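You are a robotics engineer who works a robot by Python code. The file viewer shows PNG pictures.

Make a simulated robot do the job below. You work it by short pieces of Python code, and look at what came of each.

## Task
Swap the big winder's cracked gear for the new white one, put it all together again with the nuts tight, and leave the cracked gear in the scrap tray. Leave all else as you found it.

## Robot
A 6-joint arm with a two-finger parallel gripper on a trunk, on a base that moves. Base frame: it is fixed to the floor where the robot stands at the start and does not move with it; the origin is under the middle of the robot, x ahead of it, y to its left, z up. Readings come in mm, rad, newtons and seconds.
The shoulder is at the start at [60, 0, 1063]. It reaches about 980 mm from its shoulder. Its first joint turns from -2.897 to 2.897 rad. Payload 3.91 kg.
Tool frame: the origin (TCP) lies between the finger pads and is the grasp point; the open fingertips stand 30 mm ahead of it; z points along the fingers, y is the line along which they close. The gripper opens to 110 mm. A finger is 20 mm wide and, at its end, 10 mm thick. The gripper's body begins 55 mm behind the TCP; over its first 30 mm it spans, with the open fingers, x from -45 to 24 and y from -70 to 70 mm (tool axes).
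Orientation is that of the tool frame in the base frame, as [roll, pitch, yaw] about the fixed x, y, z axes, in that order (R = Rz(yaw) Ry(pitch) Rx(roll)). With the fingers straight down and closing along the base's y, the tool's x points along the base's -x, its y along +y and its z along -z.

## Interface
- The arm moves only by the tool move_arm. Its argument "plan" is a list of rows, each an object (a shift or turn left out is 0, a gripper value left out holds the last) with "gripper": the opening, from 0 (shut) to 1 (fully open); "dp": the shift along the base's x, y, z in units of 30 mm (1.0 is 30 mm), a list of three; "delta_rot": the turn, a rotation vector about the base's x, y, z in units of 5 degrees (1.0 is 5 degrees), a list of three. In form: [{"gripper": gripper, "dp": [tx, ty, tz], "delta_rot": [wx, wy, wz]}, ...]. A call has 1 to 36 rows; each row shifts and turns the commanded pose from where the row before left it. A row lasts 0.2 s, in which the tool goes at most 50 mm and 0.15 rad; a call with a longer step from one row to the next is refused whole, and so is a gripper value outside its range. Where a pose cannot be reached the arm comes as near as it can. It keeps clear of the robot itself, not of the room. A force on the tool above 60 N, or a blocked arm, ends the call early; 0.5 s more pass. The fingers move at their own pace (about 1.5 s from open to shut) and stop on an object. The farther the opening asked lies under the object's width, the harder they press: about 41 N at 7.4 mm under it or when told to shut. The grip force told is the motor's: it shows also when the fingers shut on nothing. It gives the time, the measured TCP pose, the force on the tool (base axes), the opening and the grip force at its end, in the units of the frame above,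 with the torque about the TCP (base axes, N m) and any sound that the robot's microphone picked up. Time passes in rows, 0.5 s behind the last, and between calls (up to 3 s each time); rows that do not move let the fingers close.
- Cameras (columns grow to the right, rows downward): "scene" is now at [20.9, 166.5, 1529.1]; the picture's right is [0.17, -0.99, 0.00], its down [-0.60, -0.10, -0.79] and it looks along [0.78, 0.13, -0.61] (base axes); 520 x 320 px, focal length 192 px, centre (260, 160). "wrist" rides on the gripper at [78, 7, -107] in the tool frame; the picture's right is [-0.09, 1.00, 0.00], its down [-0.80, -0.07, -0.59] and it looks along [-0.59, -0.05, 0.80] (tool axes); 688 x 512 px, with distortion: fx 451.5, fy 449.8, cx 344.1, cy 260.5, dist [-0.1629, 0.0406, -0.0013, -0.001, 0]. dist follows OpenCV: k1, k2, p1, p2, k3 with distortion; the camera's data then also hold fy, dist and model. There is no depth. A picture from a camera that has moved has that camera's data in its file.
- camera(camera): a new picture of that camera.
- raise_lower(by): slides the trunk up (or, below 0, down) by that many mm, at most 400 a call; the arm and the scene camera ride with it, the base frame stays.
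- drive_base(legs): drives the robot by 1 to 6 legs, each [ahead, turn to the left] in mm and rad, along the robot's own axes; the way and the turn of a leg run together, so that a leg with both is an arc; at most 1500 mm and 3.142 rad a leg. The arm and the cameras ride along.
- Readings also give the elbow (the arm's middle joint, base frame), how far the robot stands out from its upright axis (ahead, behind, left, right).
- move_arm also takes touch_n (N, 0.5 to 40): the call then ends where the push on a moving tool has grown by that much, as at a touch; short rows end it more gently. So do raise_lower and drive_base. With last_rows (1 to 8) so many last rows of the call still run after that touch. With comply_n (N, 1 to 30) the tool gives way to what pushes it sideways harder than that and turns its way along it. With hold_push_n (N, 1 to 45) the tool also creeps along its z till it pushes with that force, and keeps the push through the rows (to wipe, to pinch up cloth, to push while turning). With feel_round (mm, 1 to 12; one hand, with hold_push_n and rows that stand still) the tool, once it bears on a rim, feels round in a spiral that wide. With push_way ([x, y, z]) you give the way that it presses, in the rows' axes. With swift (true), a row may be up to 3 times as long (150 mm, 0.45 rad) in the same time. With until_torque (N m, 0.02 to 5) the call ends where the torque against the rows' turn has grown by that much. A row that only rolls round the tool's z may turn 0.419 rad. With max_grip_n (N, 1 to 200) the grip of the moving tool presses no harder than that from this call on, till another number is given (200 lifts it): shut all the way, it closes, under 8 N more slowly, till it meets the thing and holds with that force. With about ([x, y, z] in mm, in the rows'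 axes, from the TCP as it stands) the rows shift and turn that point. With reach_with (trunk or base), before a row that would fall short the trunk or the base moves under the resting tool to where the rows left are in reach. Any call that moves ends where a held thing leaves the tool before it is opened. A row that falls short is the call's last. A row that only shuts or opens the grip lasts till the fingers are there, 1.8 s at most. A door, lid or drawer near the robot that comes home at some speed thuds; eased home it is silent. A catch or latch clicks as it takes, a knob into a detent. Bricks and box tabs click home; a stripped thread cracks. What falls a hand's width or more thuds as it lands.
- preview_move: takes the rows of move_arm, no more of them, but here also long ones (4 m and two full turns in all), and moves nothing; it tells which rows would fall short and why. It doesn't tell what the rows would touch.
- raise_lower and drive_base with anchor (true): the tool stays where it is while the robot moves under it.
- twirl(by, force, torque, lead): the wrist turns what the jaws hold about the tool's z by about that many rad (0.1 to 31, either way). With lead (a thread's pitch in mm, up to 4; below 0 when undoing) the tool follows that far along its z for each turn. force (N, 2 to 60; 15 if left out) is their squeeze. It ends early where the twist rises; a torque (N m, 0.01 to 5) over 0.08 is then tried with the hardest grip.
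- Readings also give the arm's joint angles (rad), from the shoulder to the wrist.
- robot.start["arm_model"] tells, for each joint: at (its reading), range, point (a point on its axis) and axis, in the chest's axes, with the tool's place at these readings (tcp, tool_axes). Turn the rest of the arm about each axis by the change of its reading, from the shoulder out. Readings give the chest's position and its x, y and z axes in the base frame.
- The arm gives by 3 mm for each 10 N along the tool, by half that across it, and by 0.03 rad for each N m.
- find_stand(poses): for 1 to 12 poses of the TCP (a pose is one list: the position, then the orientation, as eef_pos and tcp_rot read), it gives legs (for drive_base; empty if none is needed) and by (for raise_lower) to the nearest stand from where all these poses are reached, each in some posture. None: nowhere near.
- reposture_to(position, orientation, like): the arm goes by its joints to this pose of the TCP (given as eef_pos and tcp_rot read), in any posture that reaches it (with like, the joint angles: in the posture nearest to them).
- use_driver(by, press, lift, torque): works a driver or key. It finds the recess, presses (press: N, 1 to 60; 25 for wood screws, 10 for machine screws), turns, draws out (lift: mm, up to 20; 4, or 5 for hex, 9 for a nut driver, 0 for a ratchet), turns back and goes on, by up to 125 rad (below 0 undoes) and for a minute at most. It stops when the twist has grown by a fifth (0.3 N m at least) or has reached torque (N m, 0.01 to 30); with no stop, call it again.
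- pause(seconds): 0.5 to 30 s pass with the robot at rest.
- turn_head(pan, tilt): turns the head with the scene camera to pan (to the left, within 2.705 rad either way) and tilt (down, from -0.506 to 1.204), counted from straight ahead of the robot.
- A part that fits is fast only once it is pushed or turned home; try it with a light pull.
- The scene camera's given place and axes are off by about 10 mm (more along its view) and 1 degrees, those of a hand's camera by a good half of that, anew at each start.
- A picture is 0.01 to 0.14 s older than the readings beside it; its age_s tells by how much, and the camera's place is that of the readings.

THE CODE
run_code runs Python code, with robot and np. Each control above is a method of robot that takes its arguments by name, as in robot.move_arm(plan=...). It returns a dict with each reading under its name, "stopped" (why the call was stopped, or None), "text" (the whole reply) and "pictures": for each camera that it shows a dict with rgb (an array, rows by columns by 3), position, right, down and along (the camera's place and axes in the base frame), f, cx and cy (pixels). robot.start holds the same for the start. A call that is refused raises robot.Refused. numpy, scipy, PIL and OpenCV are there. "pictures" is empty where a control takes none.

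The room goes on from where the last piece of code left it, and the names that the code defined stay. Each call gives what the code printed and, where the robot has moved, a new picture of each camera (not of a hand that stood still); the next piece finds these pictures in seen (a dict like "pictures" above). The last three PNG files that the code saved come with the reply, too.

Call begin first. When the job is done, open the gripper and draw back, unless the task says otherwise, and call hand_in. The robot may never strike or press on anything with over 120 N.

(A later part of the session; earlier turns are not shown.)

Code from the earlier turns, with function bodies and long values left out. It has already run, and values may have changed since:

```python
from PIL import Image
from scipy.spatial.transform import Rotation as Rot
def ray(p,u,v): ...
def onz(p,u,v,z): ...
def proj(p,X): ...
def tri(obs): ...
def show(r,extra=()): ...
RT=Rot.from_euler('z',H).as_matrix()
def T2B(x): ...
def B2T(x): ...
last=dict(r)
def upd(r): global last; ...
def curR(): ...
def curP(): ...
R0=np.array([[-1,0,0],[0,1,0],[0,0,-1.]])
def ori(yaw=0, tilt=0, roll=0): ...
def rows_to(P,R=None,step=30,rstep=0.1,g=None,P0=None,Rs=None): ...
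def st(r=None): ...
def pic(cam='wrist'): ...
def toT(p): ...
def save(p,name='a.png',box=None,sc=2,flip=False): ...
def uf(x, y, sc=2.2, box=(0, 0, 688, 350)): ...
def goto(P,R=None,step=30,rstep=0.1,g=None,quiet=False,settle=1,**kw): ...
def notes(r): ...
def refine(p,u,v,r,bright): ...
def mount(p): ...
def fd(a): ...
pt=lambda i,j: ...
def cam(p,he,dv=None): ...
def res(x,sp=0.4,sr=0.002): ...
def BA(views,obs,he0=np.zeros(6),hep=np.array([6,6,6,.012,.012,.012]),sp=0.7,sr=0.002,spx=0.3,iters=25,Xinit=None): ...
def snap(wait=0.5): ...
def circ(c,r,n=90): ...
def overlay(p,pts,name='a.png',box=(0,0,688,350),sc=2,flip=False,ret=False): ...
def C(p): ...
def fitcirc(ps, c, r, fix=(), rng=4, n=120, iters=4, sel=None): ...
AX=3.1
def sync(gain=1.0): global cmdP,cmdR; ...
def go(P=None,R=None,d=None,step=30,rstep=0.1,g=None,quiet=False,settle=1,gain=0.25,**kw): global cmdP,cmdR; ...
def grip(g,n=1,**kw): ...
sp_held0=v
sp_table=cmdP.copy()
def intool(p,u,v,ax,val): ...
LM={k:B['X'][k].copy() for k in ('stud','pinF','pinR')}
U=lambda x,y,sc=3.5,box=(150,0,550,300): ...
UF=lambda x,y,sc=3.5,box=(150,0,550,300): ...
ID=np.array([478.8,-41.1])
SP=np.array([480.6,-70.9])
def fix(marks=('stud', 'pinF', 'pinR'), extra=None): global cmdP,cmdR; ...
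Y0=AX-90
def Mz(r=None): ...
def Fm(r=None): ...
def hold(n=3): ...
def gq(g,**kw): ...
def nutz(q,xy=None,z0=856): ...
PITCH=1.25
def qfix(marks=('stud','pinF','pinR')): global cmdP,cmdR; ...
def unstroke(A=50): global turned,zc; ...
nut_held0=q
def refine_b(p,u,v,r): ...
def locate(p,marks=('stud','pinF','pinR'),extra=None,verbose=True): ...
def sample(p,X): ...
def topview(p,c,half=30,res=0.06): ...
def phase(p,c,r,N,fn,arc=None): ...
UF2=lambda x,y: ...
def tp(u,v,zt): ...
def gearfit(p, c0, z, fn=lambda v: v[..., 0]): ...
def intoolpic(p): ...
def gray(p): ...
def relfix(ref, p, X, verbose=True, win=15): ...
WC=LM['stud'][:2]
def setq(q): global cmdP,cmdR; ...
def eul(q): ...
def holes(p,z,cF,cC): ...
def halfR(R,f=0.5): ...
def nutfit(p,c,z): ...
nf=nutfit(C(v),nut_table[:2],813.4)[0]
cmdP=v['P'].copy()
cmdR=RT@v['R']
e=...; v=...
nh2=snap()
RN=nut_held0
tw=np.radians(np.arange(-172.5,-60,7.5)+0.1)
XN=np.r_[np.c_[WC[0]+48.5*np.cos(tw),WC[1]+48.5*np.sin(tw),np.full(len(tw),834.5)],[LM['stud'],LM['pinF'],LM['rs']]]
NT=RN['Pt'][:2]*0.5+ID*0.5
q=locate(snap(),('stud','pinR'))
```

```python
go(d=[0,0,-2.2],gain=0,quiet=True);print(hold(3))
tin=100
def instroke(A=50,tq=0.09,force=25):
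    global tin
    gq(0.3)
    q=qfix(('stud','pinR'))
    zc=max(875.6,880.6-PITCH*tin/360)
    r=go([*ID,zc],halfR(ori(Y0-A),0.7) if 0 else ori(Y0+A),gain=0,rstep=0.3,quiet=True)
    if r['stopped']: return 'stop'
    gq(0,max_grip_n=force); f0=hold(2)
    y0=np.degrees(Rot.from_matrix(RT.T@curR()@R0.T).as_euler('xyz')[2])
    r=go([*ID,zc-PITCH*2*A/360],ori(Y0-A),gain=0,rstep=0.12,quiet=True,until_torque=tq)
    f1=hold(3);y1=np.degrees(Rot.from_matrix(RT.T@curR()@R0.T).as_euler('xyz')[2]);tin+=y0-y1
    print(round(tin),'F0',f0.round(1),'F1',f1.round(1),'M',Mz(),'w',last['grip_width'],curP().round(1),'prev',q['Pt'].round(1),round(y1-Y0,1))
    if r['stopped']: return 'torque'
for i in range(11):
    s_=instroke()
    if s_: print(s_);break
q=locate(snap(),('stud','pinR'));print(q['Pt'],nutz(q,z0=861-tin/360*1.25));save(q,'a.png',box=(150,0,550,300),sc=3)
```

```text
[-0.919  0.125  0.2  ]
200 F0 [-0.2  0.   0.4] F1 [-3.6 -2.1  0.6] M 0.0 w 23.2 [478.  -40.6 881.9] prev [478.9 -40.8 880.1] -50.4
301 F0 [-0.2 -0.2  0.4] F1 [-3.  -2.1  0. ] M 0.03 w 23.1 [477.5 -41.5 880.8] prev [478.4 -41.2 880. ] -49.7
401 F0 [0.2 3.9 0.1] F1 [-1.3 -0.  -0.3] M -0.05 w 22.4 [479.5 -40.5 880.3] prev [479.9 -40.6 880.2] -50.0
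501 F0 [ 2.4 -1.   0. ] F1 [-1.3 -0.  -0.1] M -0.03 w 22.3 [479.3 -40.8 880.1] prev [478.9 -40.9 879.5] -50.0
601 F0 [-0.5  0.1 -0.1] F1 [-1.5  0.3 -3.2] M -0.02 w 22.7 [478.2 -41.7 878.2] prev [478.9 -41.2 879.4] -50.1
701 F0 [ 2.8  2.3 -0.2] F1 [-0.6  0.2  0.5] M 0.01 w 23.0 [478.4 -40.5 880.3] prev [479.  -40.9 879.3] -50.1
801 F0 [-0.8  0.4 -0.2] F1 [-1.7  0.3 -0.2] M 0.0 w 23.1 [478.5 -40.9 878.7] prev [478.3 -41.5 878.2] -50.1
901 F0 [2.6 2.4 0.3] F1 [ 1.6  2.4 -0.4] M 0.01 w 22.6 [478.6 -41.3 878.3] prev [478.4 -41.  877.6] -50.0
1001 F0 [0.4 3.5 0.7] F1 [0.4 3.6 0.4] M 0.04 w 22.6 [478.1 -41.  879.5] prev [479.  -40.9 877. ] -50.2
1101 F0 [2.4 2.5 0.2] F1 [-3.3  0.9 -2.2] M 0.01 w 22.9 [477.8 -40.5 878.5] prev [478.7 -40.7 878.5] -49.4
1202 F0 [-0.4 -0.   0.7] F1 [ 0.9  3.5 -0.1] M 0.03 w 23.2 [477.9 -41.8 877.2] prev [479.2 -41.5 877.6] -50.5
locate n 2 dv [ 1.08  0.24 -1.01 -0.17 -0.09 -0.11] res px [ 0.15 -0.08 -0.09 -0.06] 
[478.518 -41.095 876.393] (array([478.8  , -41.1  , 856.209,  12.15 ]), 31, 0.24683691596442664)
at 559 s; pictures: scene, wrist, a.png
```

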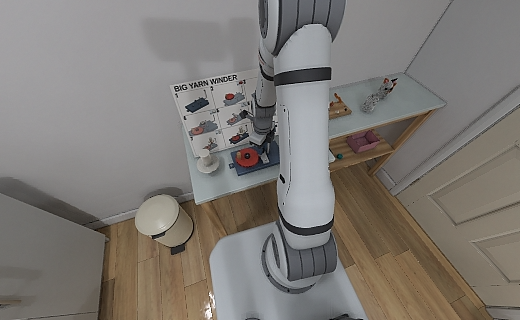

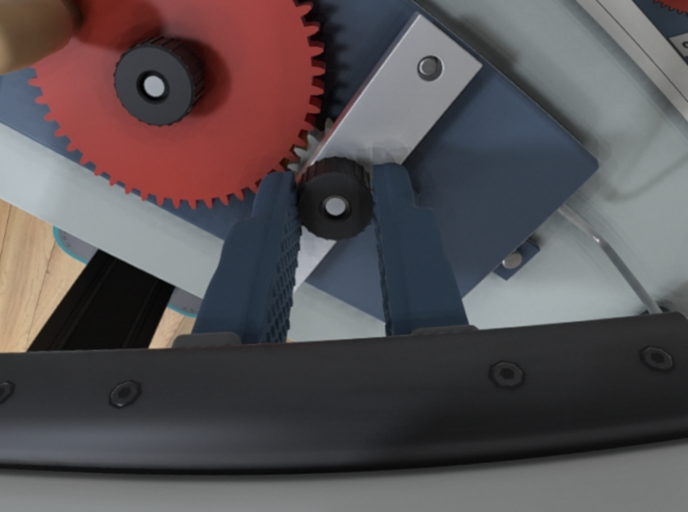

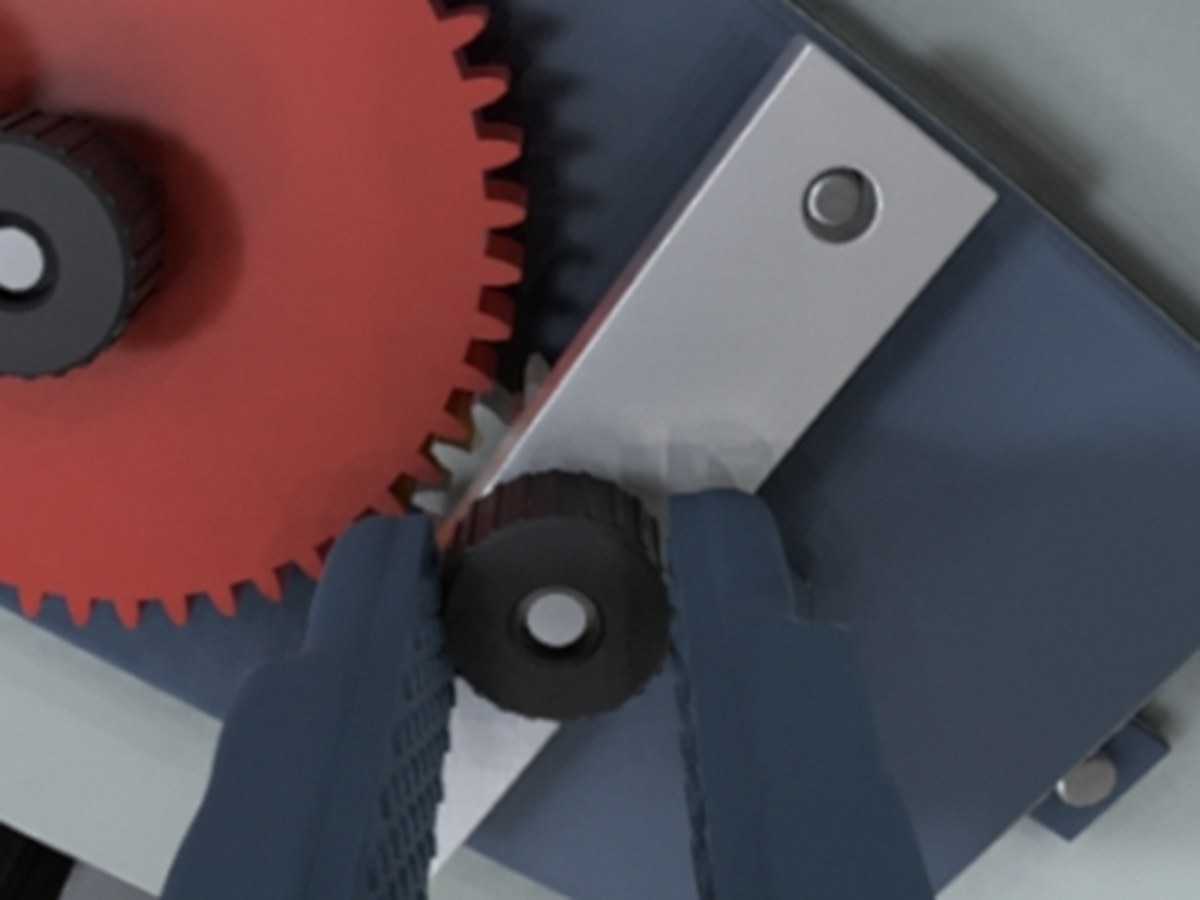

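```python
for i in range(4):
    s_=instroke(force=200,tq=0.08)
    if s_: print(s_);break
notes(last)
q=locate(snap(),('stud','pinR','pinF'));print(q['Pt'],eul(q),nutz(q,z0=856));save(q,'a.png',box=(150,0,550,300),sc=3)
```

```text
1302 F0 [-0.4  0.5  0.3] F1 [-0.8  0.3  0. ] M -0.05 w 22.6 [479.9 -39.9 877. ] prev [478.5 -41.7 876.8] -49.9
1402 F0 [0.4 0.4 0.4] F1 [0.4 3.1 0.8] M 0.05 w 22.1 [478.8 -40.  877.9] prev [479.  -40.5 876.5] -50.0
   >> stopped in row 4: the torque grew by the amount asked; the commanded pose is now the measured one
1416 F0 [1.  2.3 0.6] F1 [0.  0.3 1. ] M 0.04 w 22.4 [479.  -41.7 875.7] prev [478.6 -41.  875. ] 35.5
torque
   >> mean force: [0.21, 0.24, 0.99]
locate n 3 dv [ 0.5   0.98 -0.16  0.39  2.79 12.38] res px [-1.97  2.76  6.   -3.19 -2.85 -0.27] REJECTED
[479.181 -41.132 876.373] [  0.09   0.   -51.43] (array([478.8  , -41.1  , 856.656,  12.15 ]), 29, 0.2714782095464633)
at 583 s; pictures: scene, wrist, a.png
```

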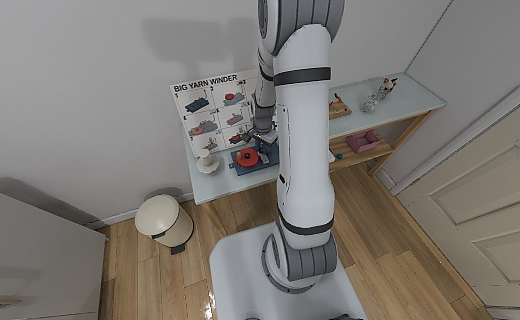

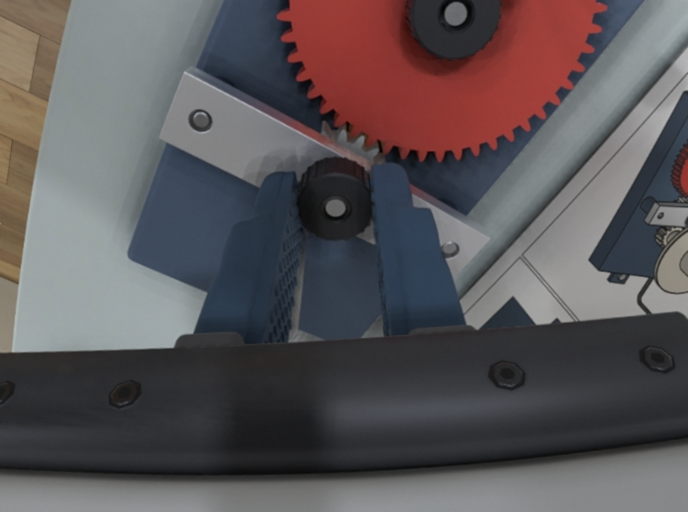

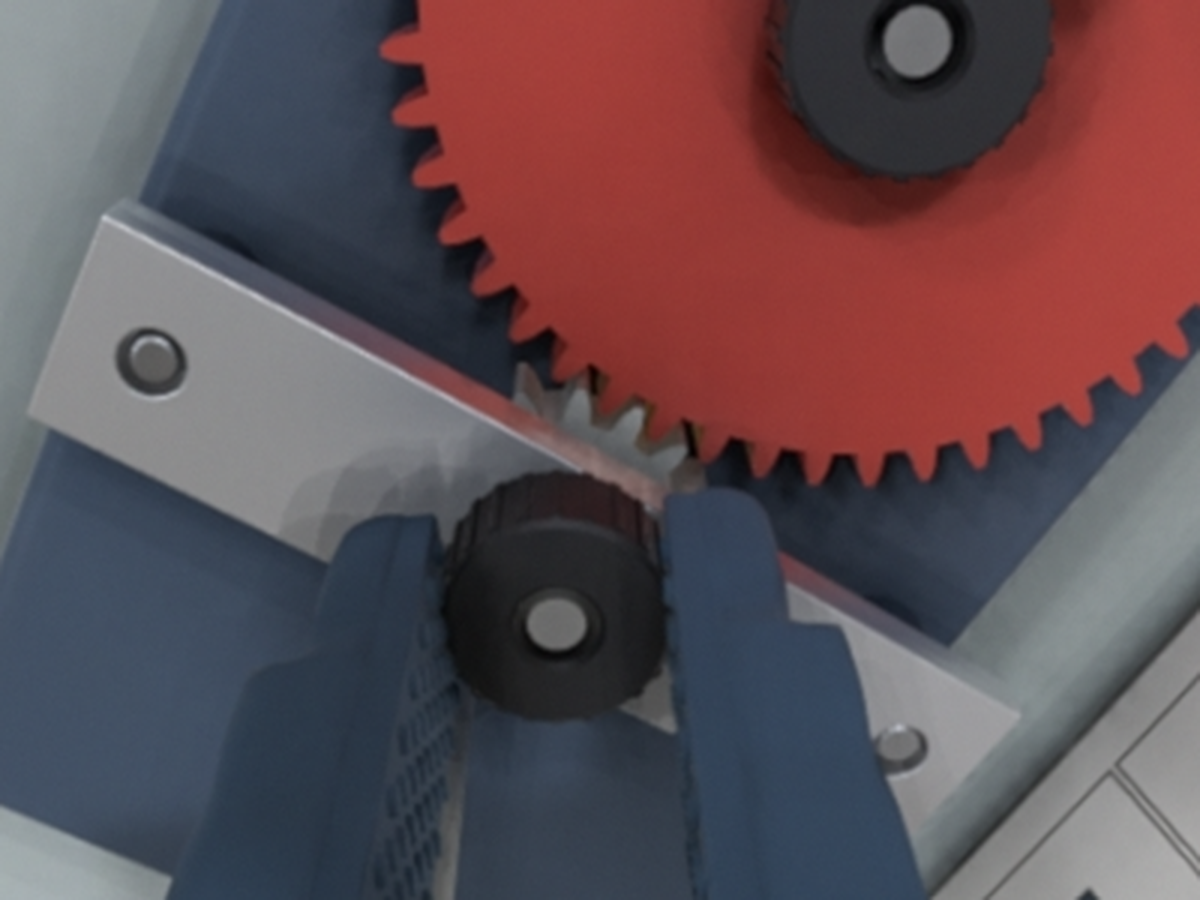

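```python
def yawnow(): return np.degrees(Rot.from_matrix(RT.T@curR()@R0.T).as_euler('xyz')[2])
def Mavg(n=4):
    m=[]
    for _ in range(n): upd(robot.move_arm(plan=[{'dp':[0,0,0]}])); m.append(Mz())
    return float(np.mean(m))
def rollz(deg,rows=1,**kw):
    return upd(robot.move_arm(plan=[{'delta_rot':[0,0,deg/5/rows]}]*rows,**kw))
ys=yawnow();curve=[]
for k in range(24):
    r=rollz(-3,2);m1=Mz();m=Mavg(3);curve.append((tin+ys-yawnow(),m))
    print(round(tin+ys-yawnow(),1),m1,round(m,3),last['grip_width']);notes(r) if r['stopped'] else 0
    if m>0.24 or r['stopped'] or yawnow()<Y0-48: break
tin+=ys-yawnow();st()
```

```text
1419.0 0.1 0.087 22.4
1422.1 0.08 0.04 22.4
1424.9 0.07 0.04 22.4
1427.8 0.18 0.103 22.4
1431.2 0.16 0.083 22.4
1433.9 0.21 0.157 22.4
1436.8 0.24 0.157 22.4
1439.9 0.23 0.187 22.4
1442.8 0.2 0.143 22.4
1445.6 0.27 0.177 22.4
1448.8 0.25 0.177 22.4
1451.8 0.25 0.167 22.4
1454.8 0.29 0.14 22.4
1457.6 0.26 0.17 22.4
1460.9 0.32 0.207 22.4
1463.9 0.32 0.233 22.4
1466.8 0.34 0.21 22.4
1469.7 0.37 0.227 22.4
1472.9 0.35 0.25 22.4
t 613.1 P [479.  -41.6 875.7] roll,tilt,yaw [   0.1   -0.  -108. ] F [-0.8 -0.6 -0.2] M [-0.01  0.03  0.23] w 22.4 gf 40.5 stop None []
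at 613 s; pictures: scene, wrist
```

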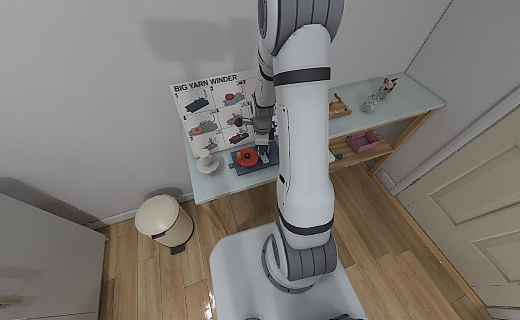

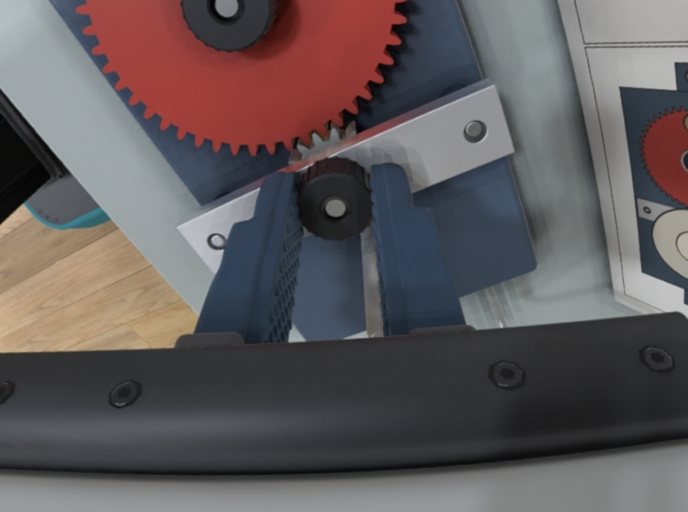

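```python
gq(0.32);sync()
go(d=[0,0,45],step=10)
WCc=LM['stud'][:2]
go([*WCc,915],ori(Y0+25))
go([*WCc,885],step=10)
def crankfix():
    q=locate(snap(),('stud',));setq(q);return q
q=crankfix();print(q['Pt'])
r=go([*WCc,867],gain=0,step=3,touch_n=3)
q=crankfix();print(q['Pt']);save(q,'a.png',box=(150,0,550,300),sc=3)
```

```text
t 615.7 P [479.2 -41.6 922.9] roll,tilt,yaw [   0.1    0.1 -108.4] F [-0.6 -0.9 -0.3] M [-0.02  0.01  0.02] w 35.4 gf 0.0 stop None []
t 617.9 P [473.7  23.1 914. ] roll,tilt,yaw [ -0.3  -0.2 -61.6] F [ 0.2 -0.5  0.3] M [ 0.01 -0.02  0.  ] w 35.4 gf 0.1 stop None []
t 618.8 P [475.3  23.7 883.8] roll,tilt,yaw [ -0.3  -0.2 -61.7] F [ 0.6 -0.5 -0.1] M [ 0.02 -0.01  0.01] w 35.4 gf 0.1 stop None []
locate n 1 dv [-0.05 -0.32  0.14 -0.06  0.01 -0.  ] res px [-0.02  0.04] 
[475.014  23.33  883.778]
t 620.9 P [474.6  22.5 867. ] roll,tilt,yaw [ -0.2  -0.2 -61.7] F [-0.1  0.4  0.6] M [ 0.03  0.01 -0.02] w 35.4 gf 0.2 stop None []
locate n 1 dv [ 0.    0.07 -0.04  0.01 -0.    0.  ] res px [ 0.   -0.01] 
[474.841  22.722 866.398]
at 621 s; pictures: scene, wrist, a.png
```

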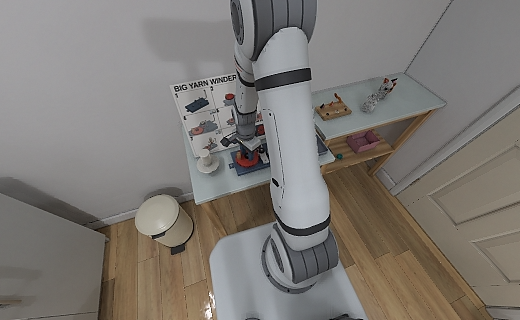

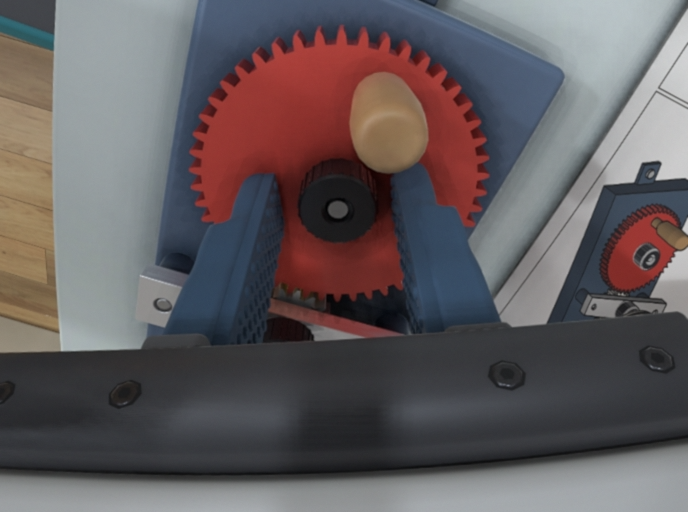

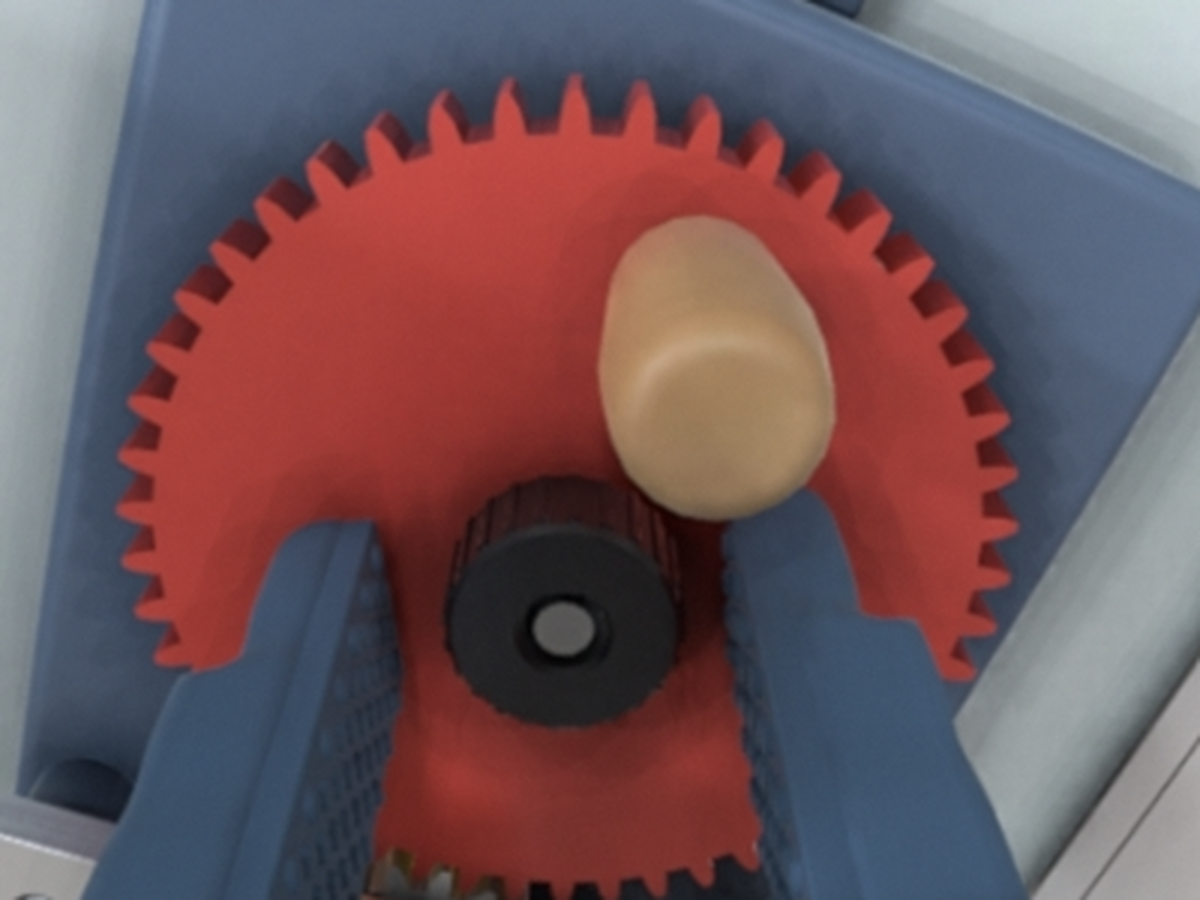

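```python
go([*WCc,867],gain=0,quiet=True)
grip(0,n=2,max_grip_n=200)
ys=yawnow()
for k in range(16):
    r=rollz(-2,2);m1=Mz();m=Mavg(2)
    print(round(ys-yawnow(),1),m1,round(m,3),last['grip_width'],Fm().round(1));notes(r) if r['stopped'] else 0
    if (m1>0.26 and k>=2) or m1>0.34 or r['stopped']: break
st()
```

```text
t 623.0 P [475.9  22.8 867.2] roll,tilt,yaw [ -0.1  -0.2 -61.7] F [ 1.6  0.6 -0.6] M [ 0.01 -0.05  0.01] w 22.8 gf 40.5 stop None []
   >> mean force: [1.11, 0.1, 0.1]
1.3 0.49 0.435 22.7 [-0.1 -0.4  0.2]
t 624.7 P [475.9  22.9 867.2] roll,tilt,yaw [ -0.3  -0.1 -63. ] F [-0.2 -0.5  0.6] M [0.01 0.04 0.44] w 22.7 gf 40.8 stop None []
at 625 s; pictures: scene, wrist
```

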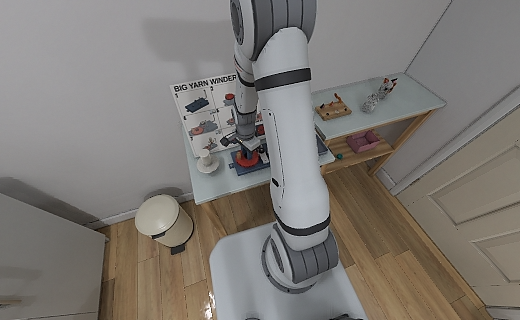

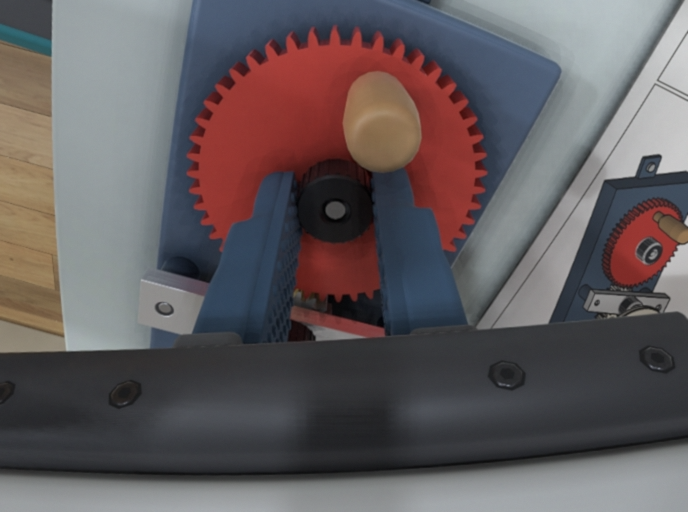

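```python
gq(0.32);sync()
go(d=[0,0,25],step=8);go([*WCc,985])
go([*sp_table[:2],985],ori(AX),g=0.6)
v=snap();vc=C(v)
t_=fitcirc([vc],[*sp_table[:2],915],20.18,fix=(2,3),rng=7,iters=6);f_=fitcirc([vc],[*sp_table[:2],846.4],45.3,fix=(3,),rng=7,iters=6)
print(v['P'],t_,f_)
overlay(vc,[circ(t_[0][:3],t_[0][3]),circ(f_[0][:3],f_[0][3])],box=(200,0,500,260),sc=4)
h=intoolpic(sp_held0);print('held before',fitcirc([h],[0,0,11.5],20.18,fix=(3,),rng=7,iters=6),fitcirc([h],[0,0,-57],45.3,fix=(3,),rng=7,iters=6,sel=lambda k,a,X:X[:,0]<5))
```

```text
t 627.1 P [475.   23.2 892.1] roll,tilt,yaw [ -0.2  -0.3 -63.6] F [ 0.1 -0.2  0.7] M [0.02 0.   0.02] w 34.8 gf 0.0 stop None []
t 628.3 P [477.3  25.  984.3] roll,tilt,yaw [ -0.2  -0.3 -63.6] F [ 0.6 -0.3 -0.5] M [ 0.01 -0.01  0.  ] w 34.8 gf 0.0 stop None []
t 631.4 P [479.1 185.3 986. ] roll,tilt,yaw [0.4 0.2 2.9] F [-0.4  0.1 -0.2] M [0.03 0.01 0.  ] w 65.7 gf 0.1 stop None []
[479.304 184.677 985.613] (array([481.525, 185.656, 915.   ,  20.18 ]), 84, 0.3991361767743976) (array([481.234, 185.746, 845.737,  45.3  ]), 98, 0.19816829118542406)
held before (array([ 1.25 ,  0.166, 12.226, 20.18 ]), 86, 0.35764985741164823) (array([  0.726,   0.213, -57.248,  45.3  ]), 63, 0.2879257618102855)
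at 632 s; pictures: scene, wrist, a.png
```

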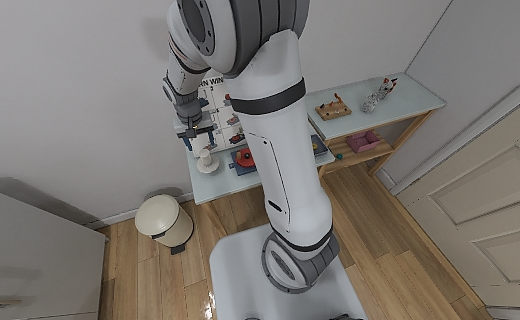

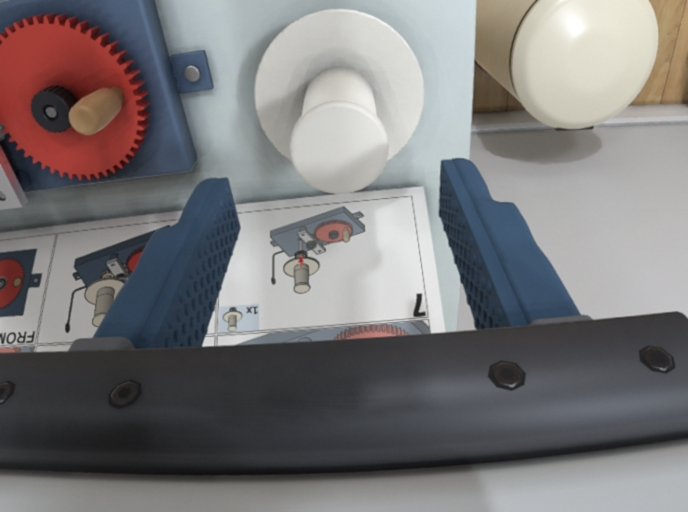

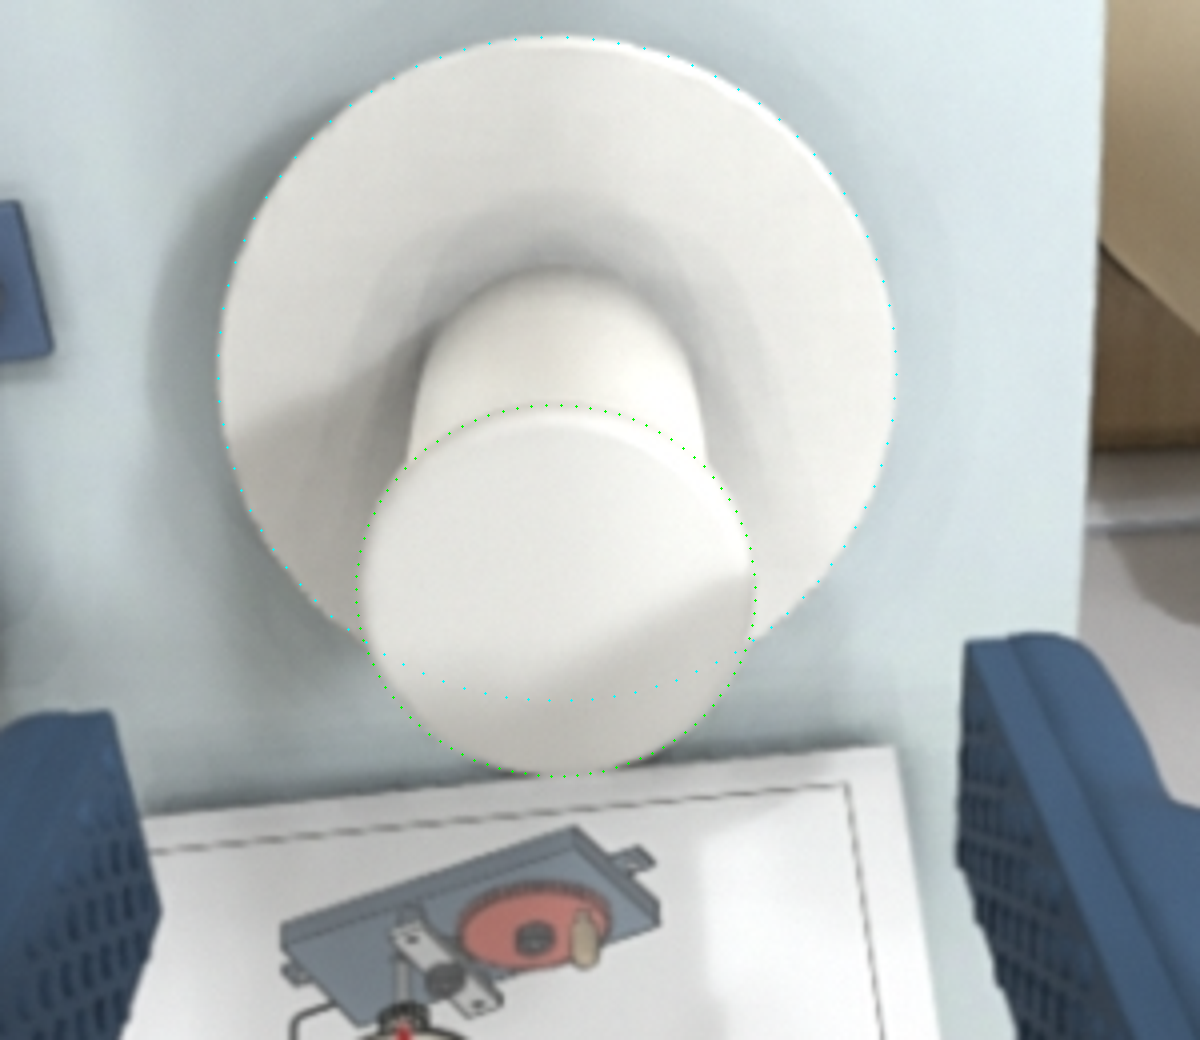

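```python
def spoolpose(p,zt=12.0):
    h=intoolpic(p)
    a=fitcirc([h],[0.5,0,zt],20.18,fix=(3,),rng=7,iters=6);b=fitcirc([h],[0.5,0,zt-69.3],45.3,fix=(3,),rng=7,iters=6,sel=lambda k,a,X:X[:,0]<5)
    return a[0][:3].round(2),b[0][:3].round(2),round(a[2],2),round(b[2],2)
cmdP=0.5*(cmdP+v['P'])
go([480.8,185.5,940],halfR(ori(AX)),step=15)
r=go([480.8,185.5,903.2],step=5,touch_n=3,gain=0)
v=snap();e=spoolpose(v);print(v['P'],e)
d=RT.T@cmdR@R0.T@np.array([e[1][0]-0.5,e[1][1],0])
if np.linalg.norm(d)>0.7:
    go(d=d*0.8,gain=0);v=snap();e=spoolpose(v);print(v['P'],e)
grip(0,n=2,max_grip_n=30)
print(spoolpose(snap()))
go(d=[0,0,20],step=4)
sh=snap();print(spoolpose(sh),'before',spoolpose(sp_held0))
```

```text
t 633.0 P [480.5 187.3 938.2] roll,tilt,yaw [0.4 0.2 2.9] F [-0.4  0.3 -0.1] M [-0.01  0.02 -0.01] w 65.7 gf 0.1 stop None []
t 634.9 P [480.8 183.4 902.9] roll,tilt,yaw [0.2 0.1 2.8] F [-0.3 -0.2  0.5] M [-0.    0.02  0.01] w 65.7 gf 0.1 stop None []
[481.338 184.054 903.949] (array([ 1.16,  0.93, 10.57]), array([ -0.1 ,   0.58, -58.34]), 0.28, 0.28)
t 635.9 P [480.7 183.3 903.4] roll,tilt,yaw [0.4 0.3 2.7] F [-0.1 -1.4  0. ] M [-0.02 -0.04 -0.01] w 65.7 gf 0.1 stop None []
[481.38  184.082 903.949] (array([ 0.98,  0.93, 10.65]), array([ -0.15,   0.57, -58.34]), 0.32, 0.13)
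t 638.2 P [480.3 184.9 902.8] roll,tilt,yaw [0.3 0.1 2.8] F [0.4 0.1 0.3] M [0.01 0.02 0.04] w 38.2 gf 23.2 stop None []
   >> mean force: [-0.13, 0.1, 0.38]
(array([ 1.76, -0.09, 11.17]), array([  0.57,  -0.09, -57.88]), 0.34, 0.14)
t 640.2 P [478.2 185.6 923.8] roll,tilt,yaw [0.3 0.2 2.8] F [ 0.6 -0.   0.1] M [-0.01  0.   -0.01] w 38.0 gf 22.6 stop None []
(array([ 1.74, -0.12, 11.21]), array([  0.62,  -0.07, -58.14]), 0.31, 0.12) before (array([ 1.24,  0.16, 12.24]), array([  0.73,   0.21, -57.26]), 0.37, 0.28)
at 641 s; pictures: scene, wrist
```

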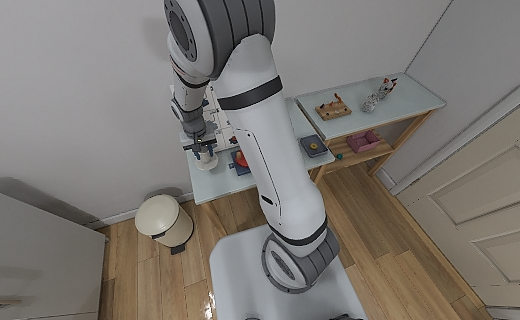

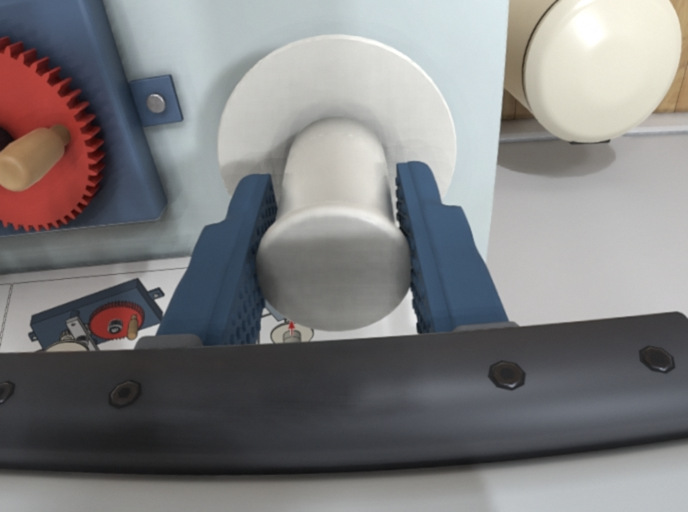

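```python
go([480.6,185,1020],step=15)
go([480.1,-70.85,1020],ori(AX),step=20)
go([480.1,-70.85,997],step=6)
def bottom(q): return q['Pt']+q['Rt']@R0.T@np.array([0.5,-0.07,-103])
for i in range(5):
    q=locate(snap(),('stud',));setq(q);b=bottom(q);print(q['Pt'],eul(q),'bottom',b,spoolpose(q))
    e=np.r_[SP-b[:2],0]
    if np.linalg.norm(e)<0.35: break
    go(d=0.8*e+[0,0,-1],gain=0,quiet=True)
r=go(d=[*e[:2],975-cmdP[2]],gain=0,step=0.8,touch_n=3)
q=locate(snap(),('stud',));print(q['Pt'],eul(q),'bottom',bottom(q),spoolpose(q),Fm())
```

```text
t 642.4 P [ 480.3  182.6 1020.5] roll,tilt,yaw [0.3 0.2 2.8] F [-0.1  0.2 -0.1] M [-0.   -0.01 -0.02] w 38.0 gf 22.6 stop None []
t 645.4 P [ 480.7  -72.6 1020.2] roll,tilt,yaw [0.1 0.1 2.9] F [ 0.9  0.  -1.4] M [ 0.02  0.   -0.03] w 38.0 gf 22.9 stop None []
t 646.7 P [479.8 -71.5 995.9] roll,tilt,yaw [-0.   0.1  2.9] F [ 0.6 -0.7 -0.7] M [-0.04 -0.01  0.  ] w 38.0 gf 22.2 stop None []
locate n 1 dv [-0.5  -0.1  -0.17 -0.14  0.35  0.22] res px [-0.02 -0.1 ] 
[479.739 -71.524 996.096] [ 0.08 -0.04  2.84] bottom [480.301 -71.415 893.096] (array([ 1.74, -0.14, 11.2 ]), array([  0.56,  -0.13, -57.3 ]), 0.35, 0.32)
locate n 1 dv [ 0.27 -0.19  0.   -0.13 -0.19 -0.12] res px [-0.04  0.05] 
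[480.33  -71.247 994.536] [0.08 0.05 2.82] bottom [480.741 -71.147 891.536] (array([ 1.61, -0.13, 11.41]), array([  0.56,  -0.13, -57.33]), 0.31, 0.3)
t 653.7 P [479.6 -71.8 976.9] roll,tilt,yaw [ 0.1 -0.1  2.8] F [-0.1  0.  -1.4] M [0.   0.   0.02] w 38.0 gf 22.7 stop None []
locate n 1 dv [ 0.01 -0.51 -0.19 -0.39 -0.01  0.01] res px [-0.09 -0.01] 
[480.129 -71.824 976.892] [0.07 0.06 2.83] bottom [480.522 -71.751 873.891] (array([ 1.82, -0.18, 11.2 ]), array([  0.62,  -0.12, -57.25]), 0.28, 0.29) [-0.285  0.205 -0.6  ]
at 654 s; pictures: scene, wrist
```

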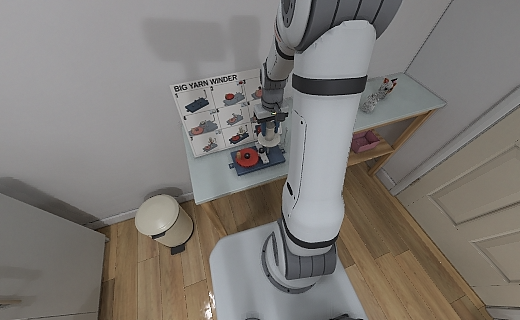

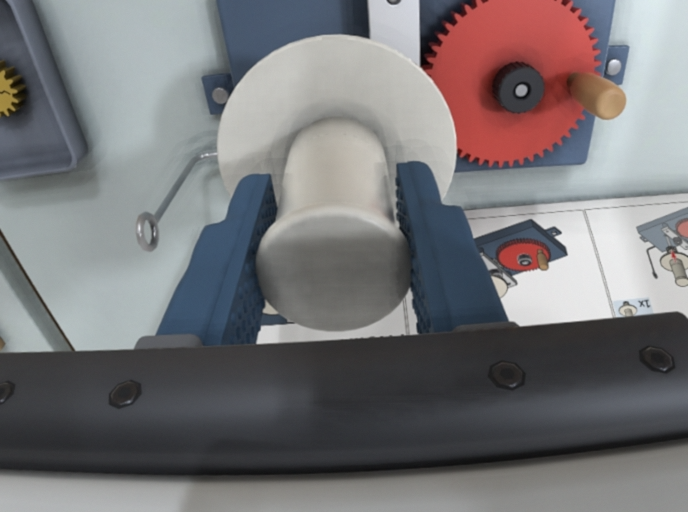

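```python
setq(q)
r=go([480.1,-71.1,948],gain=0,step=2,touch_n=3)
q=locate(snap(),('stud','pinF'));print(q['Pt'],Fm());setq(q)
if not r['stopped']:
    r=go([480.1,-71.0,922],gain=0,step=0.8,touch_n=3)
    q=locate(snap(),('stud','pinF'));print(q['Pt'],eul(q),'bottom',bottom(q),spoolpose(q),Fm())
print('before',locate(sp_held0,('stud','pinF'))['Pt'])
```

```text
t 657.5 P [481.2 -71.2 946.7] roll,tilt,yaw [ 0.1 -0.1  2.8] F [-0.4  0.1 -0.5] M [-0.01  0.03 -0.03] w 38.0 gf 22.8 stop None []
locate n 1 dv [-0.21 -0.   -0.07 -0.03  0.1   0.09] res px [-0.   -0.03] 
[480.588 -70.919 947.174] [-0.67  -0.153 -0.31 ]
t 664.2 P [480.1 -71.7 927.6] roll,tilt,yaw [-0.  -0.1  2.8] F [-0.   0.7  1.1] M [-0.01 -0.02  0.02] w 38.0 gf 22.7 stop stopped in row 28: the force on the tool changed by as much as was asked; the commanded pose now lies on the row's line, as far along as the tool got []
   >> stopped in row 28: the force on the tool changed by as much as was asked; the commanded pose now lies on the row's line, as far along as the tool got
locate n 1 dv [-0.21  0.22  0.03  0.1   0.08  0.09] res px [ 0.03 -0.02] 
[480.102 -71.151 926.904] [-0.03 -0.05  2.84] bottom [480.703 -71.242 823.904] (array([ 1.26,  0.24, 12.07]), array([  0.6 ,  -0.13, -57.17]), 0.35, 0.29) [-0.154 -0.129  0.72 ]
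locate n 2 dv [ 0.66 -0.19 -0.76 -0.53 -0.23  0.68] res px [-0.06 -0.41  0.04  0.4 ] 
before [479.713 -71.289 926.661]
at 665 s; pictures: scene, wrist
```

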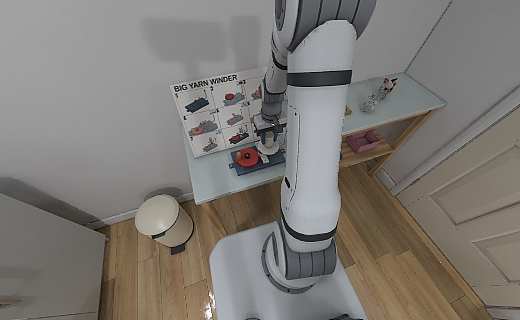

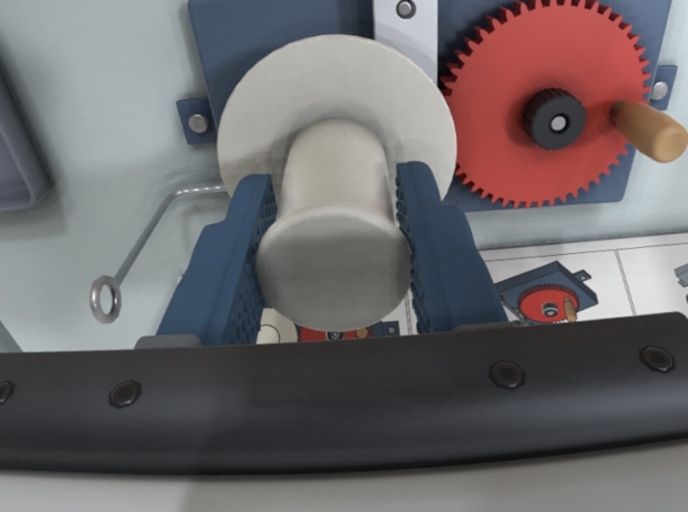

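```python
def wph(q): return phase(q,[*WC,834.5],48,48,lambda v:v[:,0],arc=(-35,40))
def handle(q):
    im=q['rgb'].astype(int);m=(im[...,0]>150)&(im[...,1]>105)&(im[...,0]-im[...,2]>55)&(im[...,0]-im[...,1]<70);m[:, :520]=0;m[230:]=0
    return m.sum()
setq(q);print('start',wph(q),yawnow())
ims=[q]
r=rollz(-12,8,until_torque=0.1);st();q1=locate(snap(),('stud',));print(wph(q1),yawnow());ims.append(q1)
r=rollz(12,8,until_torque=0.1);st();q2=locate(snap(),('stud',));print(wph(q2),yawnow());ims.append(q2)
Image.fromarray(np.hstack([topview(p,[*WC,834.5],half=58,res=0.25) for p in ims])).save('a.png')
```

```text
start (-0.54, 27.2) 2.8308324262456823
t 666.5 P [480.1 -71.8 927.6] roll,tilt,yaw [ 0.3 -0.1 -8.7] F [-0.8  0.1  0.6] M [-0.01 -0.01 -0.02] w 38.0 gf 23.0 stop None []
locate n 1 dv [-0.61 -0.49 -0.41 -0.37  0.22  0.28] res px [-0.09 -0.09] 
(-0.68, 28.3) -8.742915035396942
t 668.9 P [480.2 -71.8 927.7] roll,tilt,yaw [ 0.1 -0.1  3.2] F [-0.3  0.2 -0.9] M [-0.    0.04 -0.04] w 38.0 gf 23.1 stop None []
locate n 1 dv [-0.31 -0.4  -0.31 -0.29  0.11  0.15] res px [-0.06 -0.06] 
(-0.55, 28.2) 3.2319028828372605
at 669 s; pictures: scene, wrist, a.png
```

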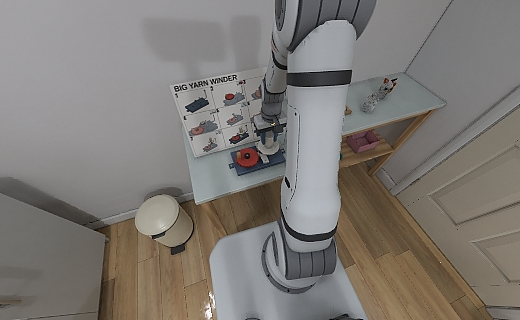

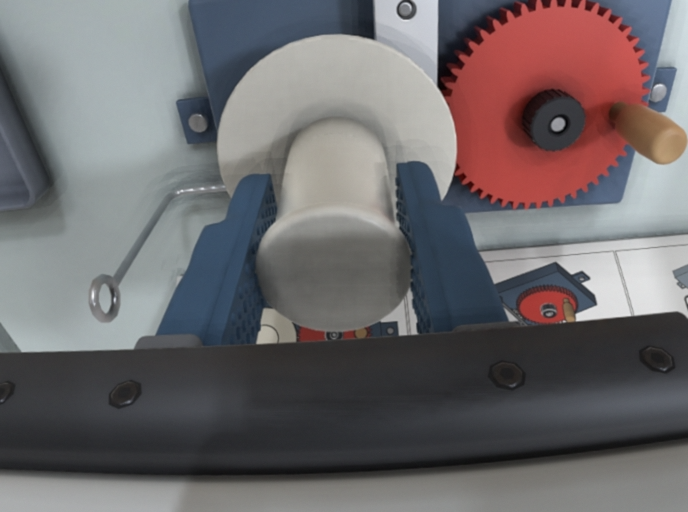

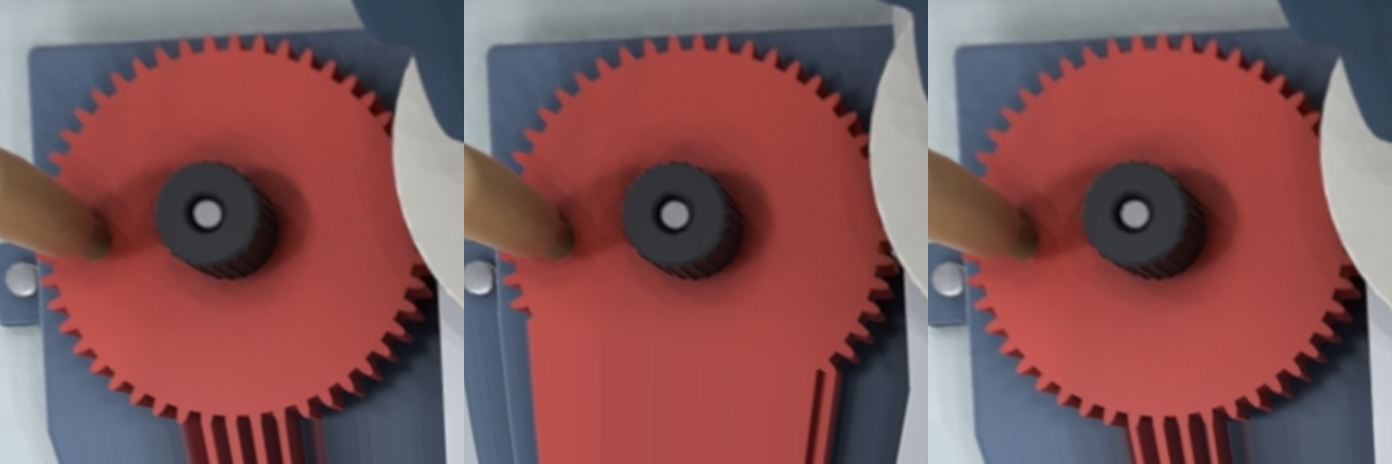

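```python
ims=[]
for k in range(4):
    r=rollz(10,5,until_torque=0.1);q1=locate(snap(),('stud',),verbose=False);print(round(yawnow(),1),wph(q1),Mz(),r['stopped'],last['grip_width']);ims.append(q1)
    if r['stopped']: break
Image.fromarray(np.hstack([topview(p,[*WC,834.5],half=58,res=0.33) for p in ims])).save('a.png')
```

```text
13.3 (-0.8, 23.8) -0.01 None 38.0
23.2 (1.02, 14.3) -0.02 None 38.0
33.2 (-3.28, 1.4) 0.04 None 38.0
42.8 (-2.58, 1.2) 0.0 None 38.0
at 676 s; pictures: scene, wrist, a.png
```

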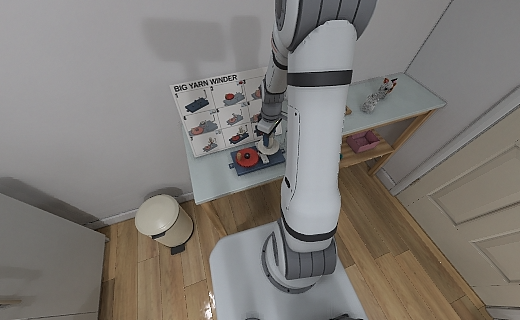

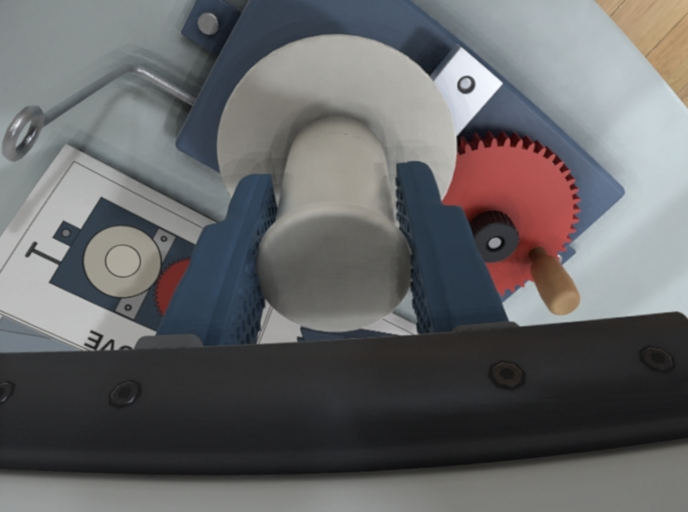

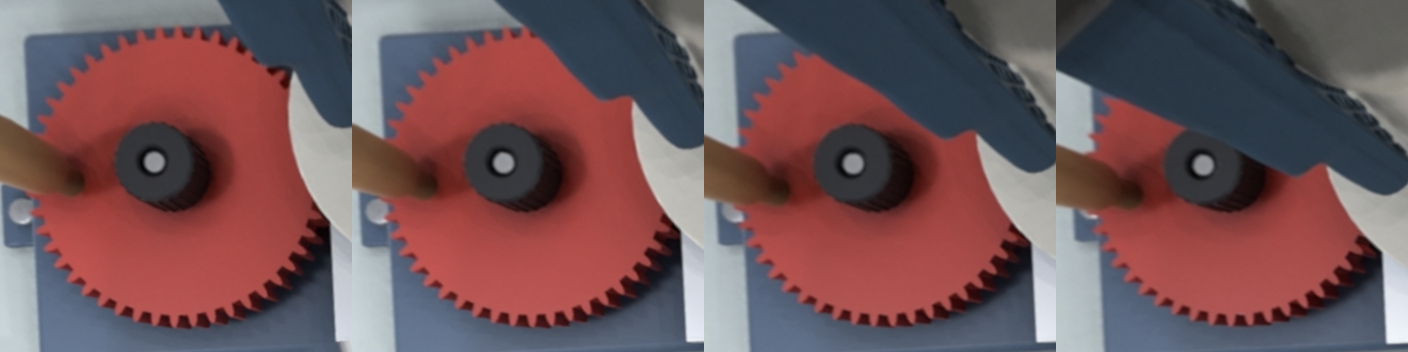

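```python
r=rollz(-55,22,until_torque=0.12);st();q1=locate(snap(),('stud',),verbose=False);print(round(yawnow(),1),wph(q1))
r=rollz(AX-yawnow(),6,until_torque=0.12);st()
gq(0.6);sync()
go(d=[0,0,75],step=12)
f1=locate(snap(),('stud',));print(wph(f1))
print('top',fitcirc([f1],[*SP,938.3],20.18,fix=(3,),rng=5,iters=5),'flange',fitcirc([f1],[*SP,869.7],45.3,fix=(3,),rng=5,iters=5))
go([440,-30,1000],ori(0,0),g=1.0)
go([425,-37,925],ori(0,17))
f2=snap();save(f2,'a.png',box=(0,0,688,350),flip=True,sc=2.2)
go([440,-30,1000],ori(0,0))
go([470,40,1000],ori(-90,0),rstep=0.14)
f3=snap();save(f3,'b.png',box=(150,0,550,340),sc=3)
```

```text
t 681.0 P [480.2 -71.6 927.6] roll,tilt,yaw [  0.1  -0.1 -11.8] F [-0.3 -0.1 -0.2] M [0.02 0.04 0.01] w 38.0 gf 22.9 stop None []
-11.8 (-1.44, 27.6)
t 683.1 P [480.6 -71.8 927.5] roll,tilt,yaw [ 0.1 -0.2  2.8] F [-0.7 -0.9  0.5] M [-0.    0.02 -0.04] w 38.0 gf 22.4 stop None []
t 685.5 P [ 479.   -70.5 1002.5] roll,tilt,yaw [ 0.1 -0.1  2.8] F [-0.4 -0.1  0. ] M [-0.01 -0.02  0.01] w 66.0 gf 0.1 stop None []
locate n 1 dv [ 0.65 -0.52 -0.02 -0.39 -0.47 -0.28] res px [-0.1   0.11] 
(-1.51, 23.0)
top (array([480.424, -71.172, 939.114,  20.18 ]), 108, 0.25961955179793594) flange (array([480.523, -71.309, 870.084,  45.3  ]), 95, 0.1095920534487358)
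t 687.1 P [438.5 -30.3 999.5] roll,tilt,yaw [-0.2  0.2  0.1] F [-0.8 -0.2  0.2] M [ 0.04  0.01 -0.03] w 109.7 gf 0.0 stop None []
t 688.1 P [425.9 -37.9 925.4] roll,tilt,yaw [-0.3 16.9  0.1] F [-0.3  0.6  0.2] M [ 0.01 -0.02  0.03] w 109.7 gf 0.1 stop None []
t 689.7 P [ 441.5  -29.9 1000.6] roll,tilt,yaw [-0.1 -0.1  0.1] F [-0.3 -0.3  0.6] M [0.01 0.02 0.02] w 109.7 gf 0.2 stop None []
t 692.6 P [470.8  37.7 998.8] roll,tilt,yaw [ -0.   -0.2 -90.1] F [-0.7 -0.4 -0.1] M [0.   0.01 0.  ] w 109.7 gf 0.0 stop None []
at 693 s; pictures: scene, wrist, a.png, b.png
```

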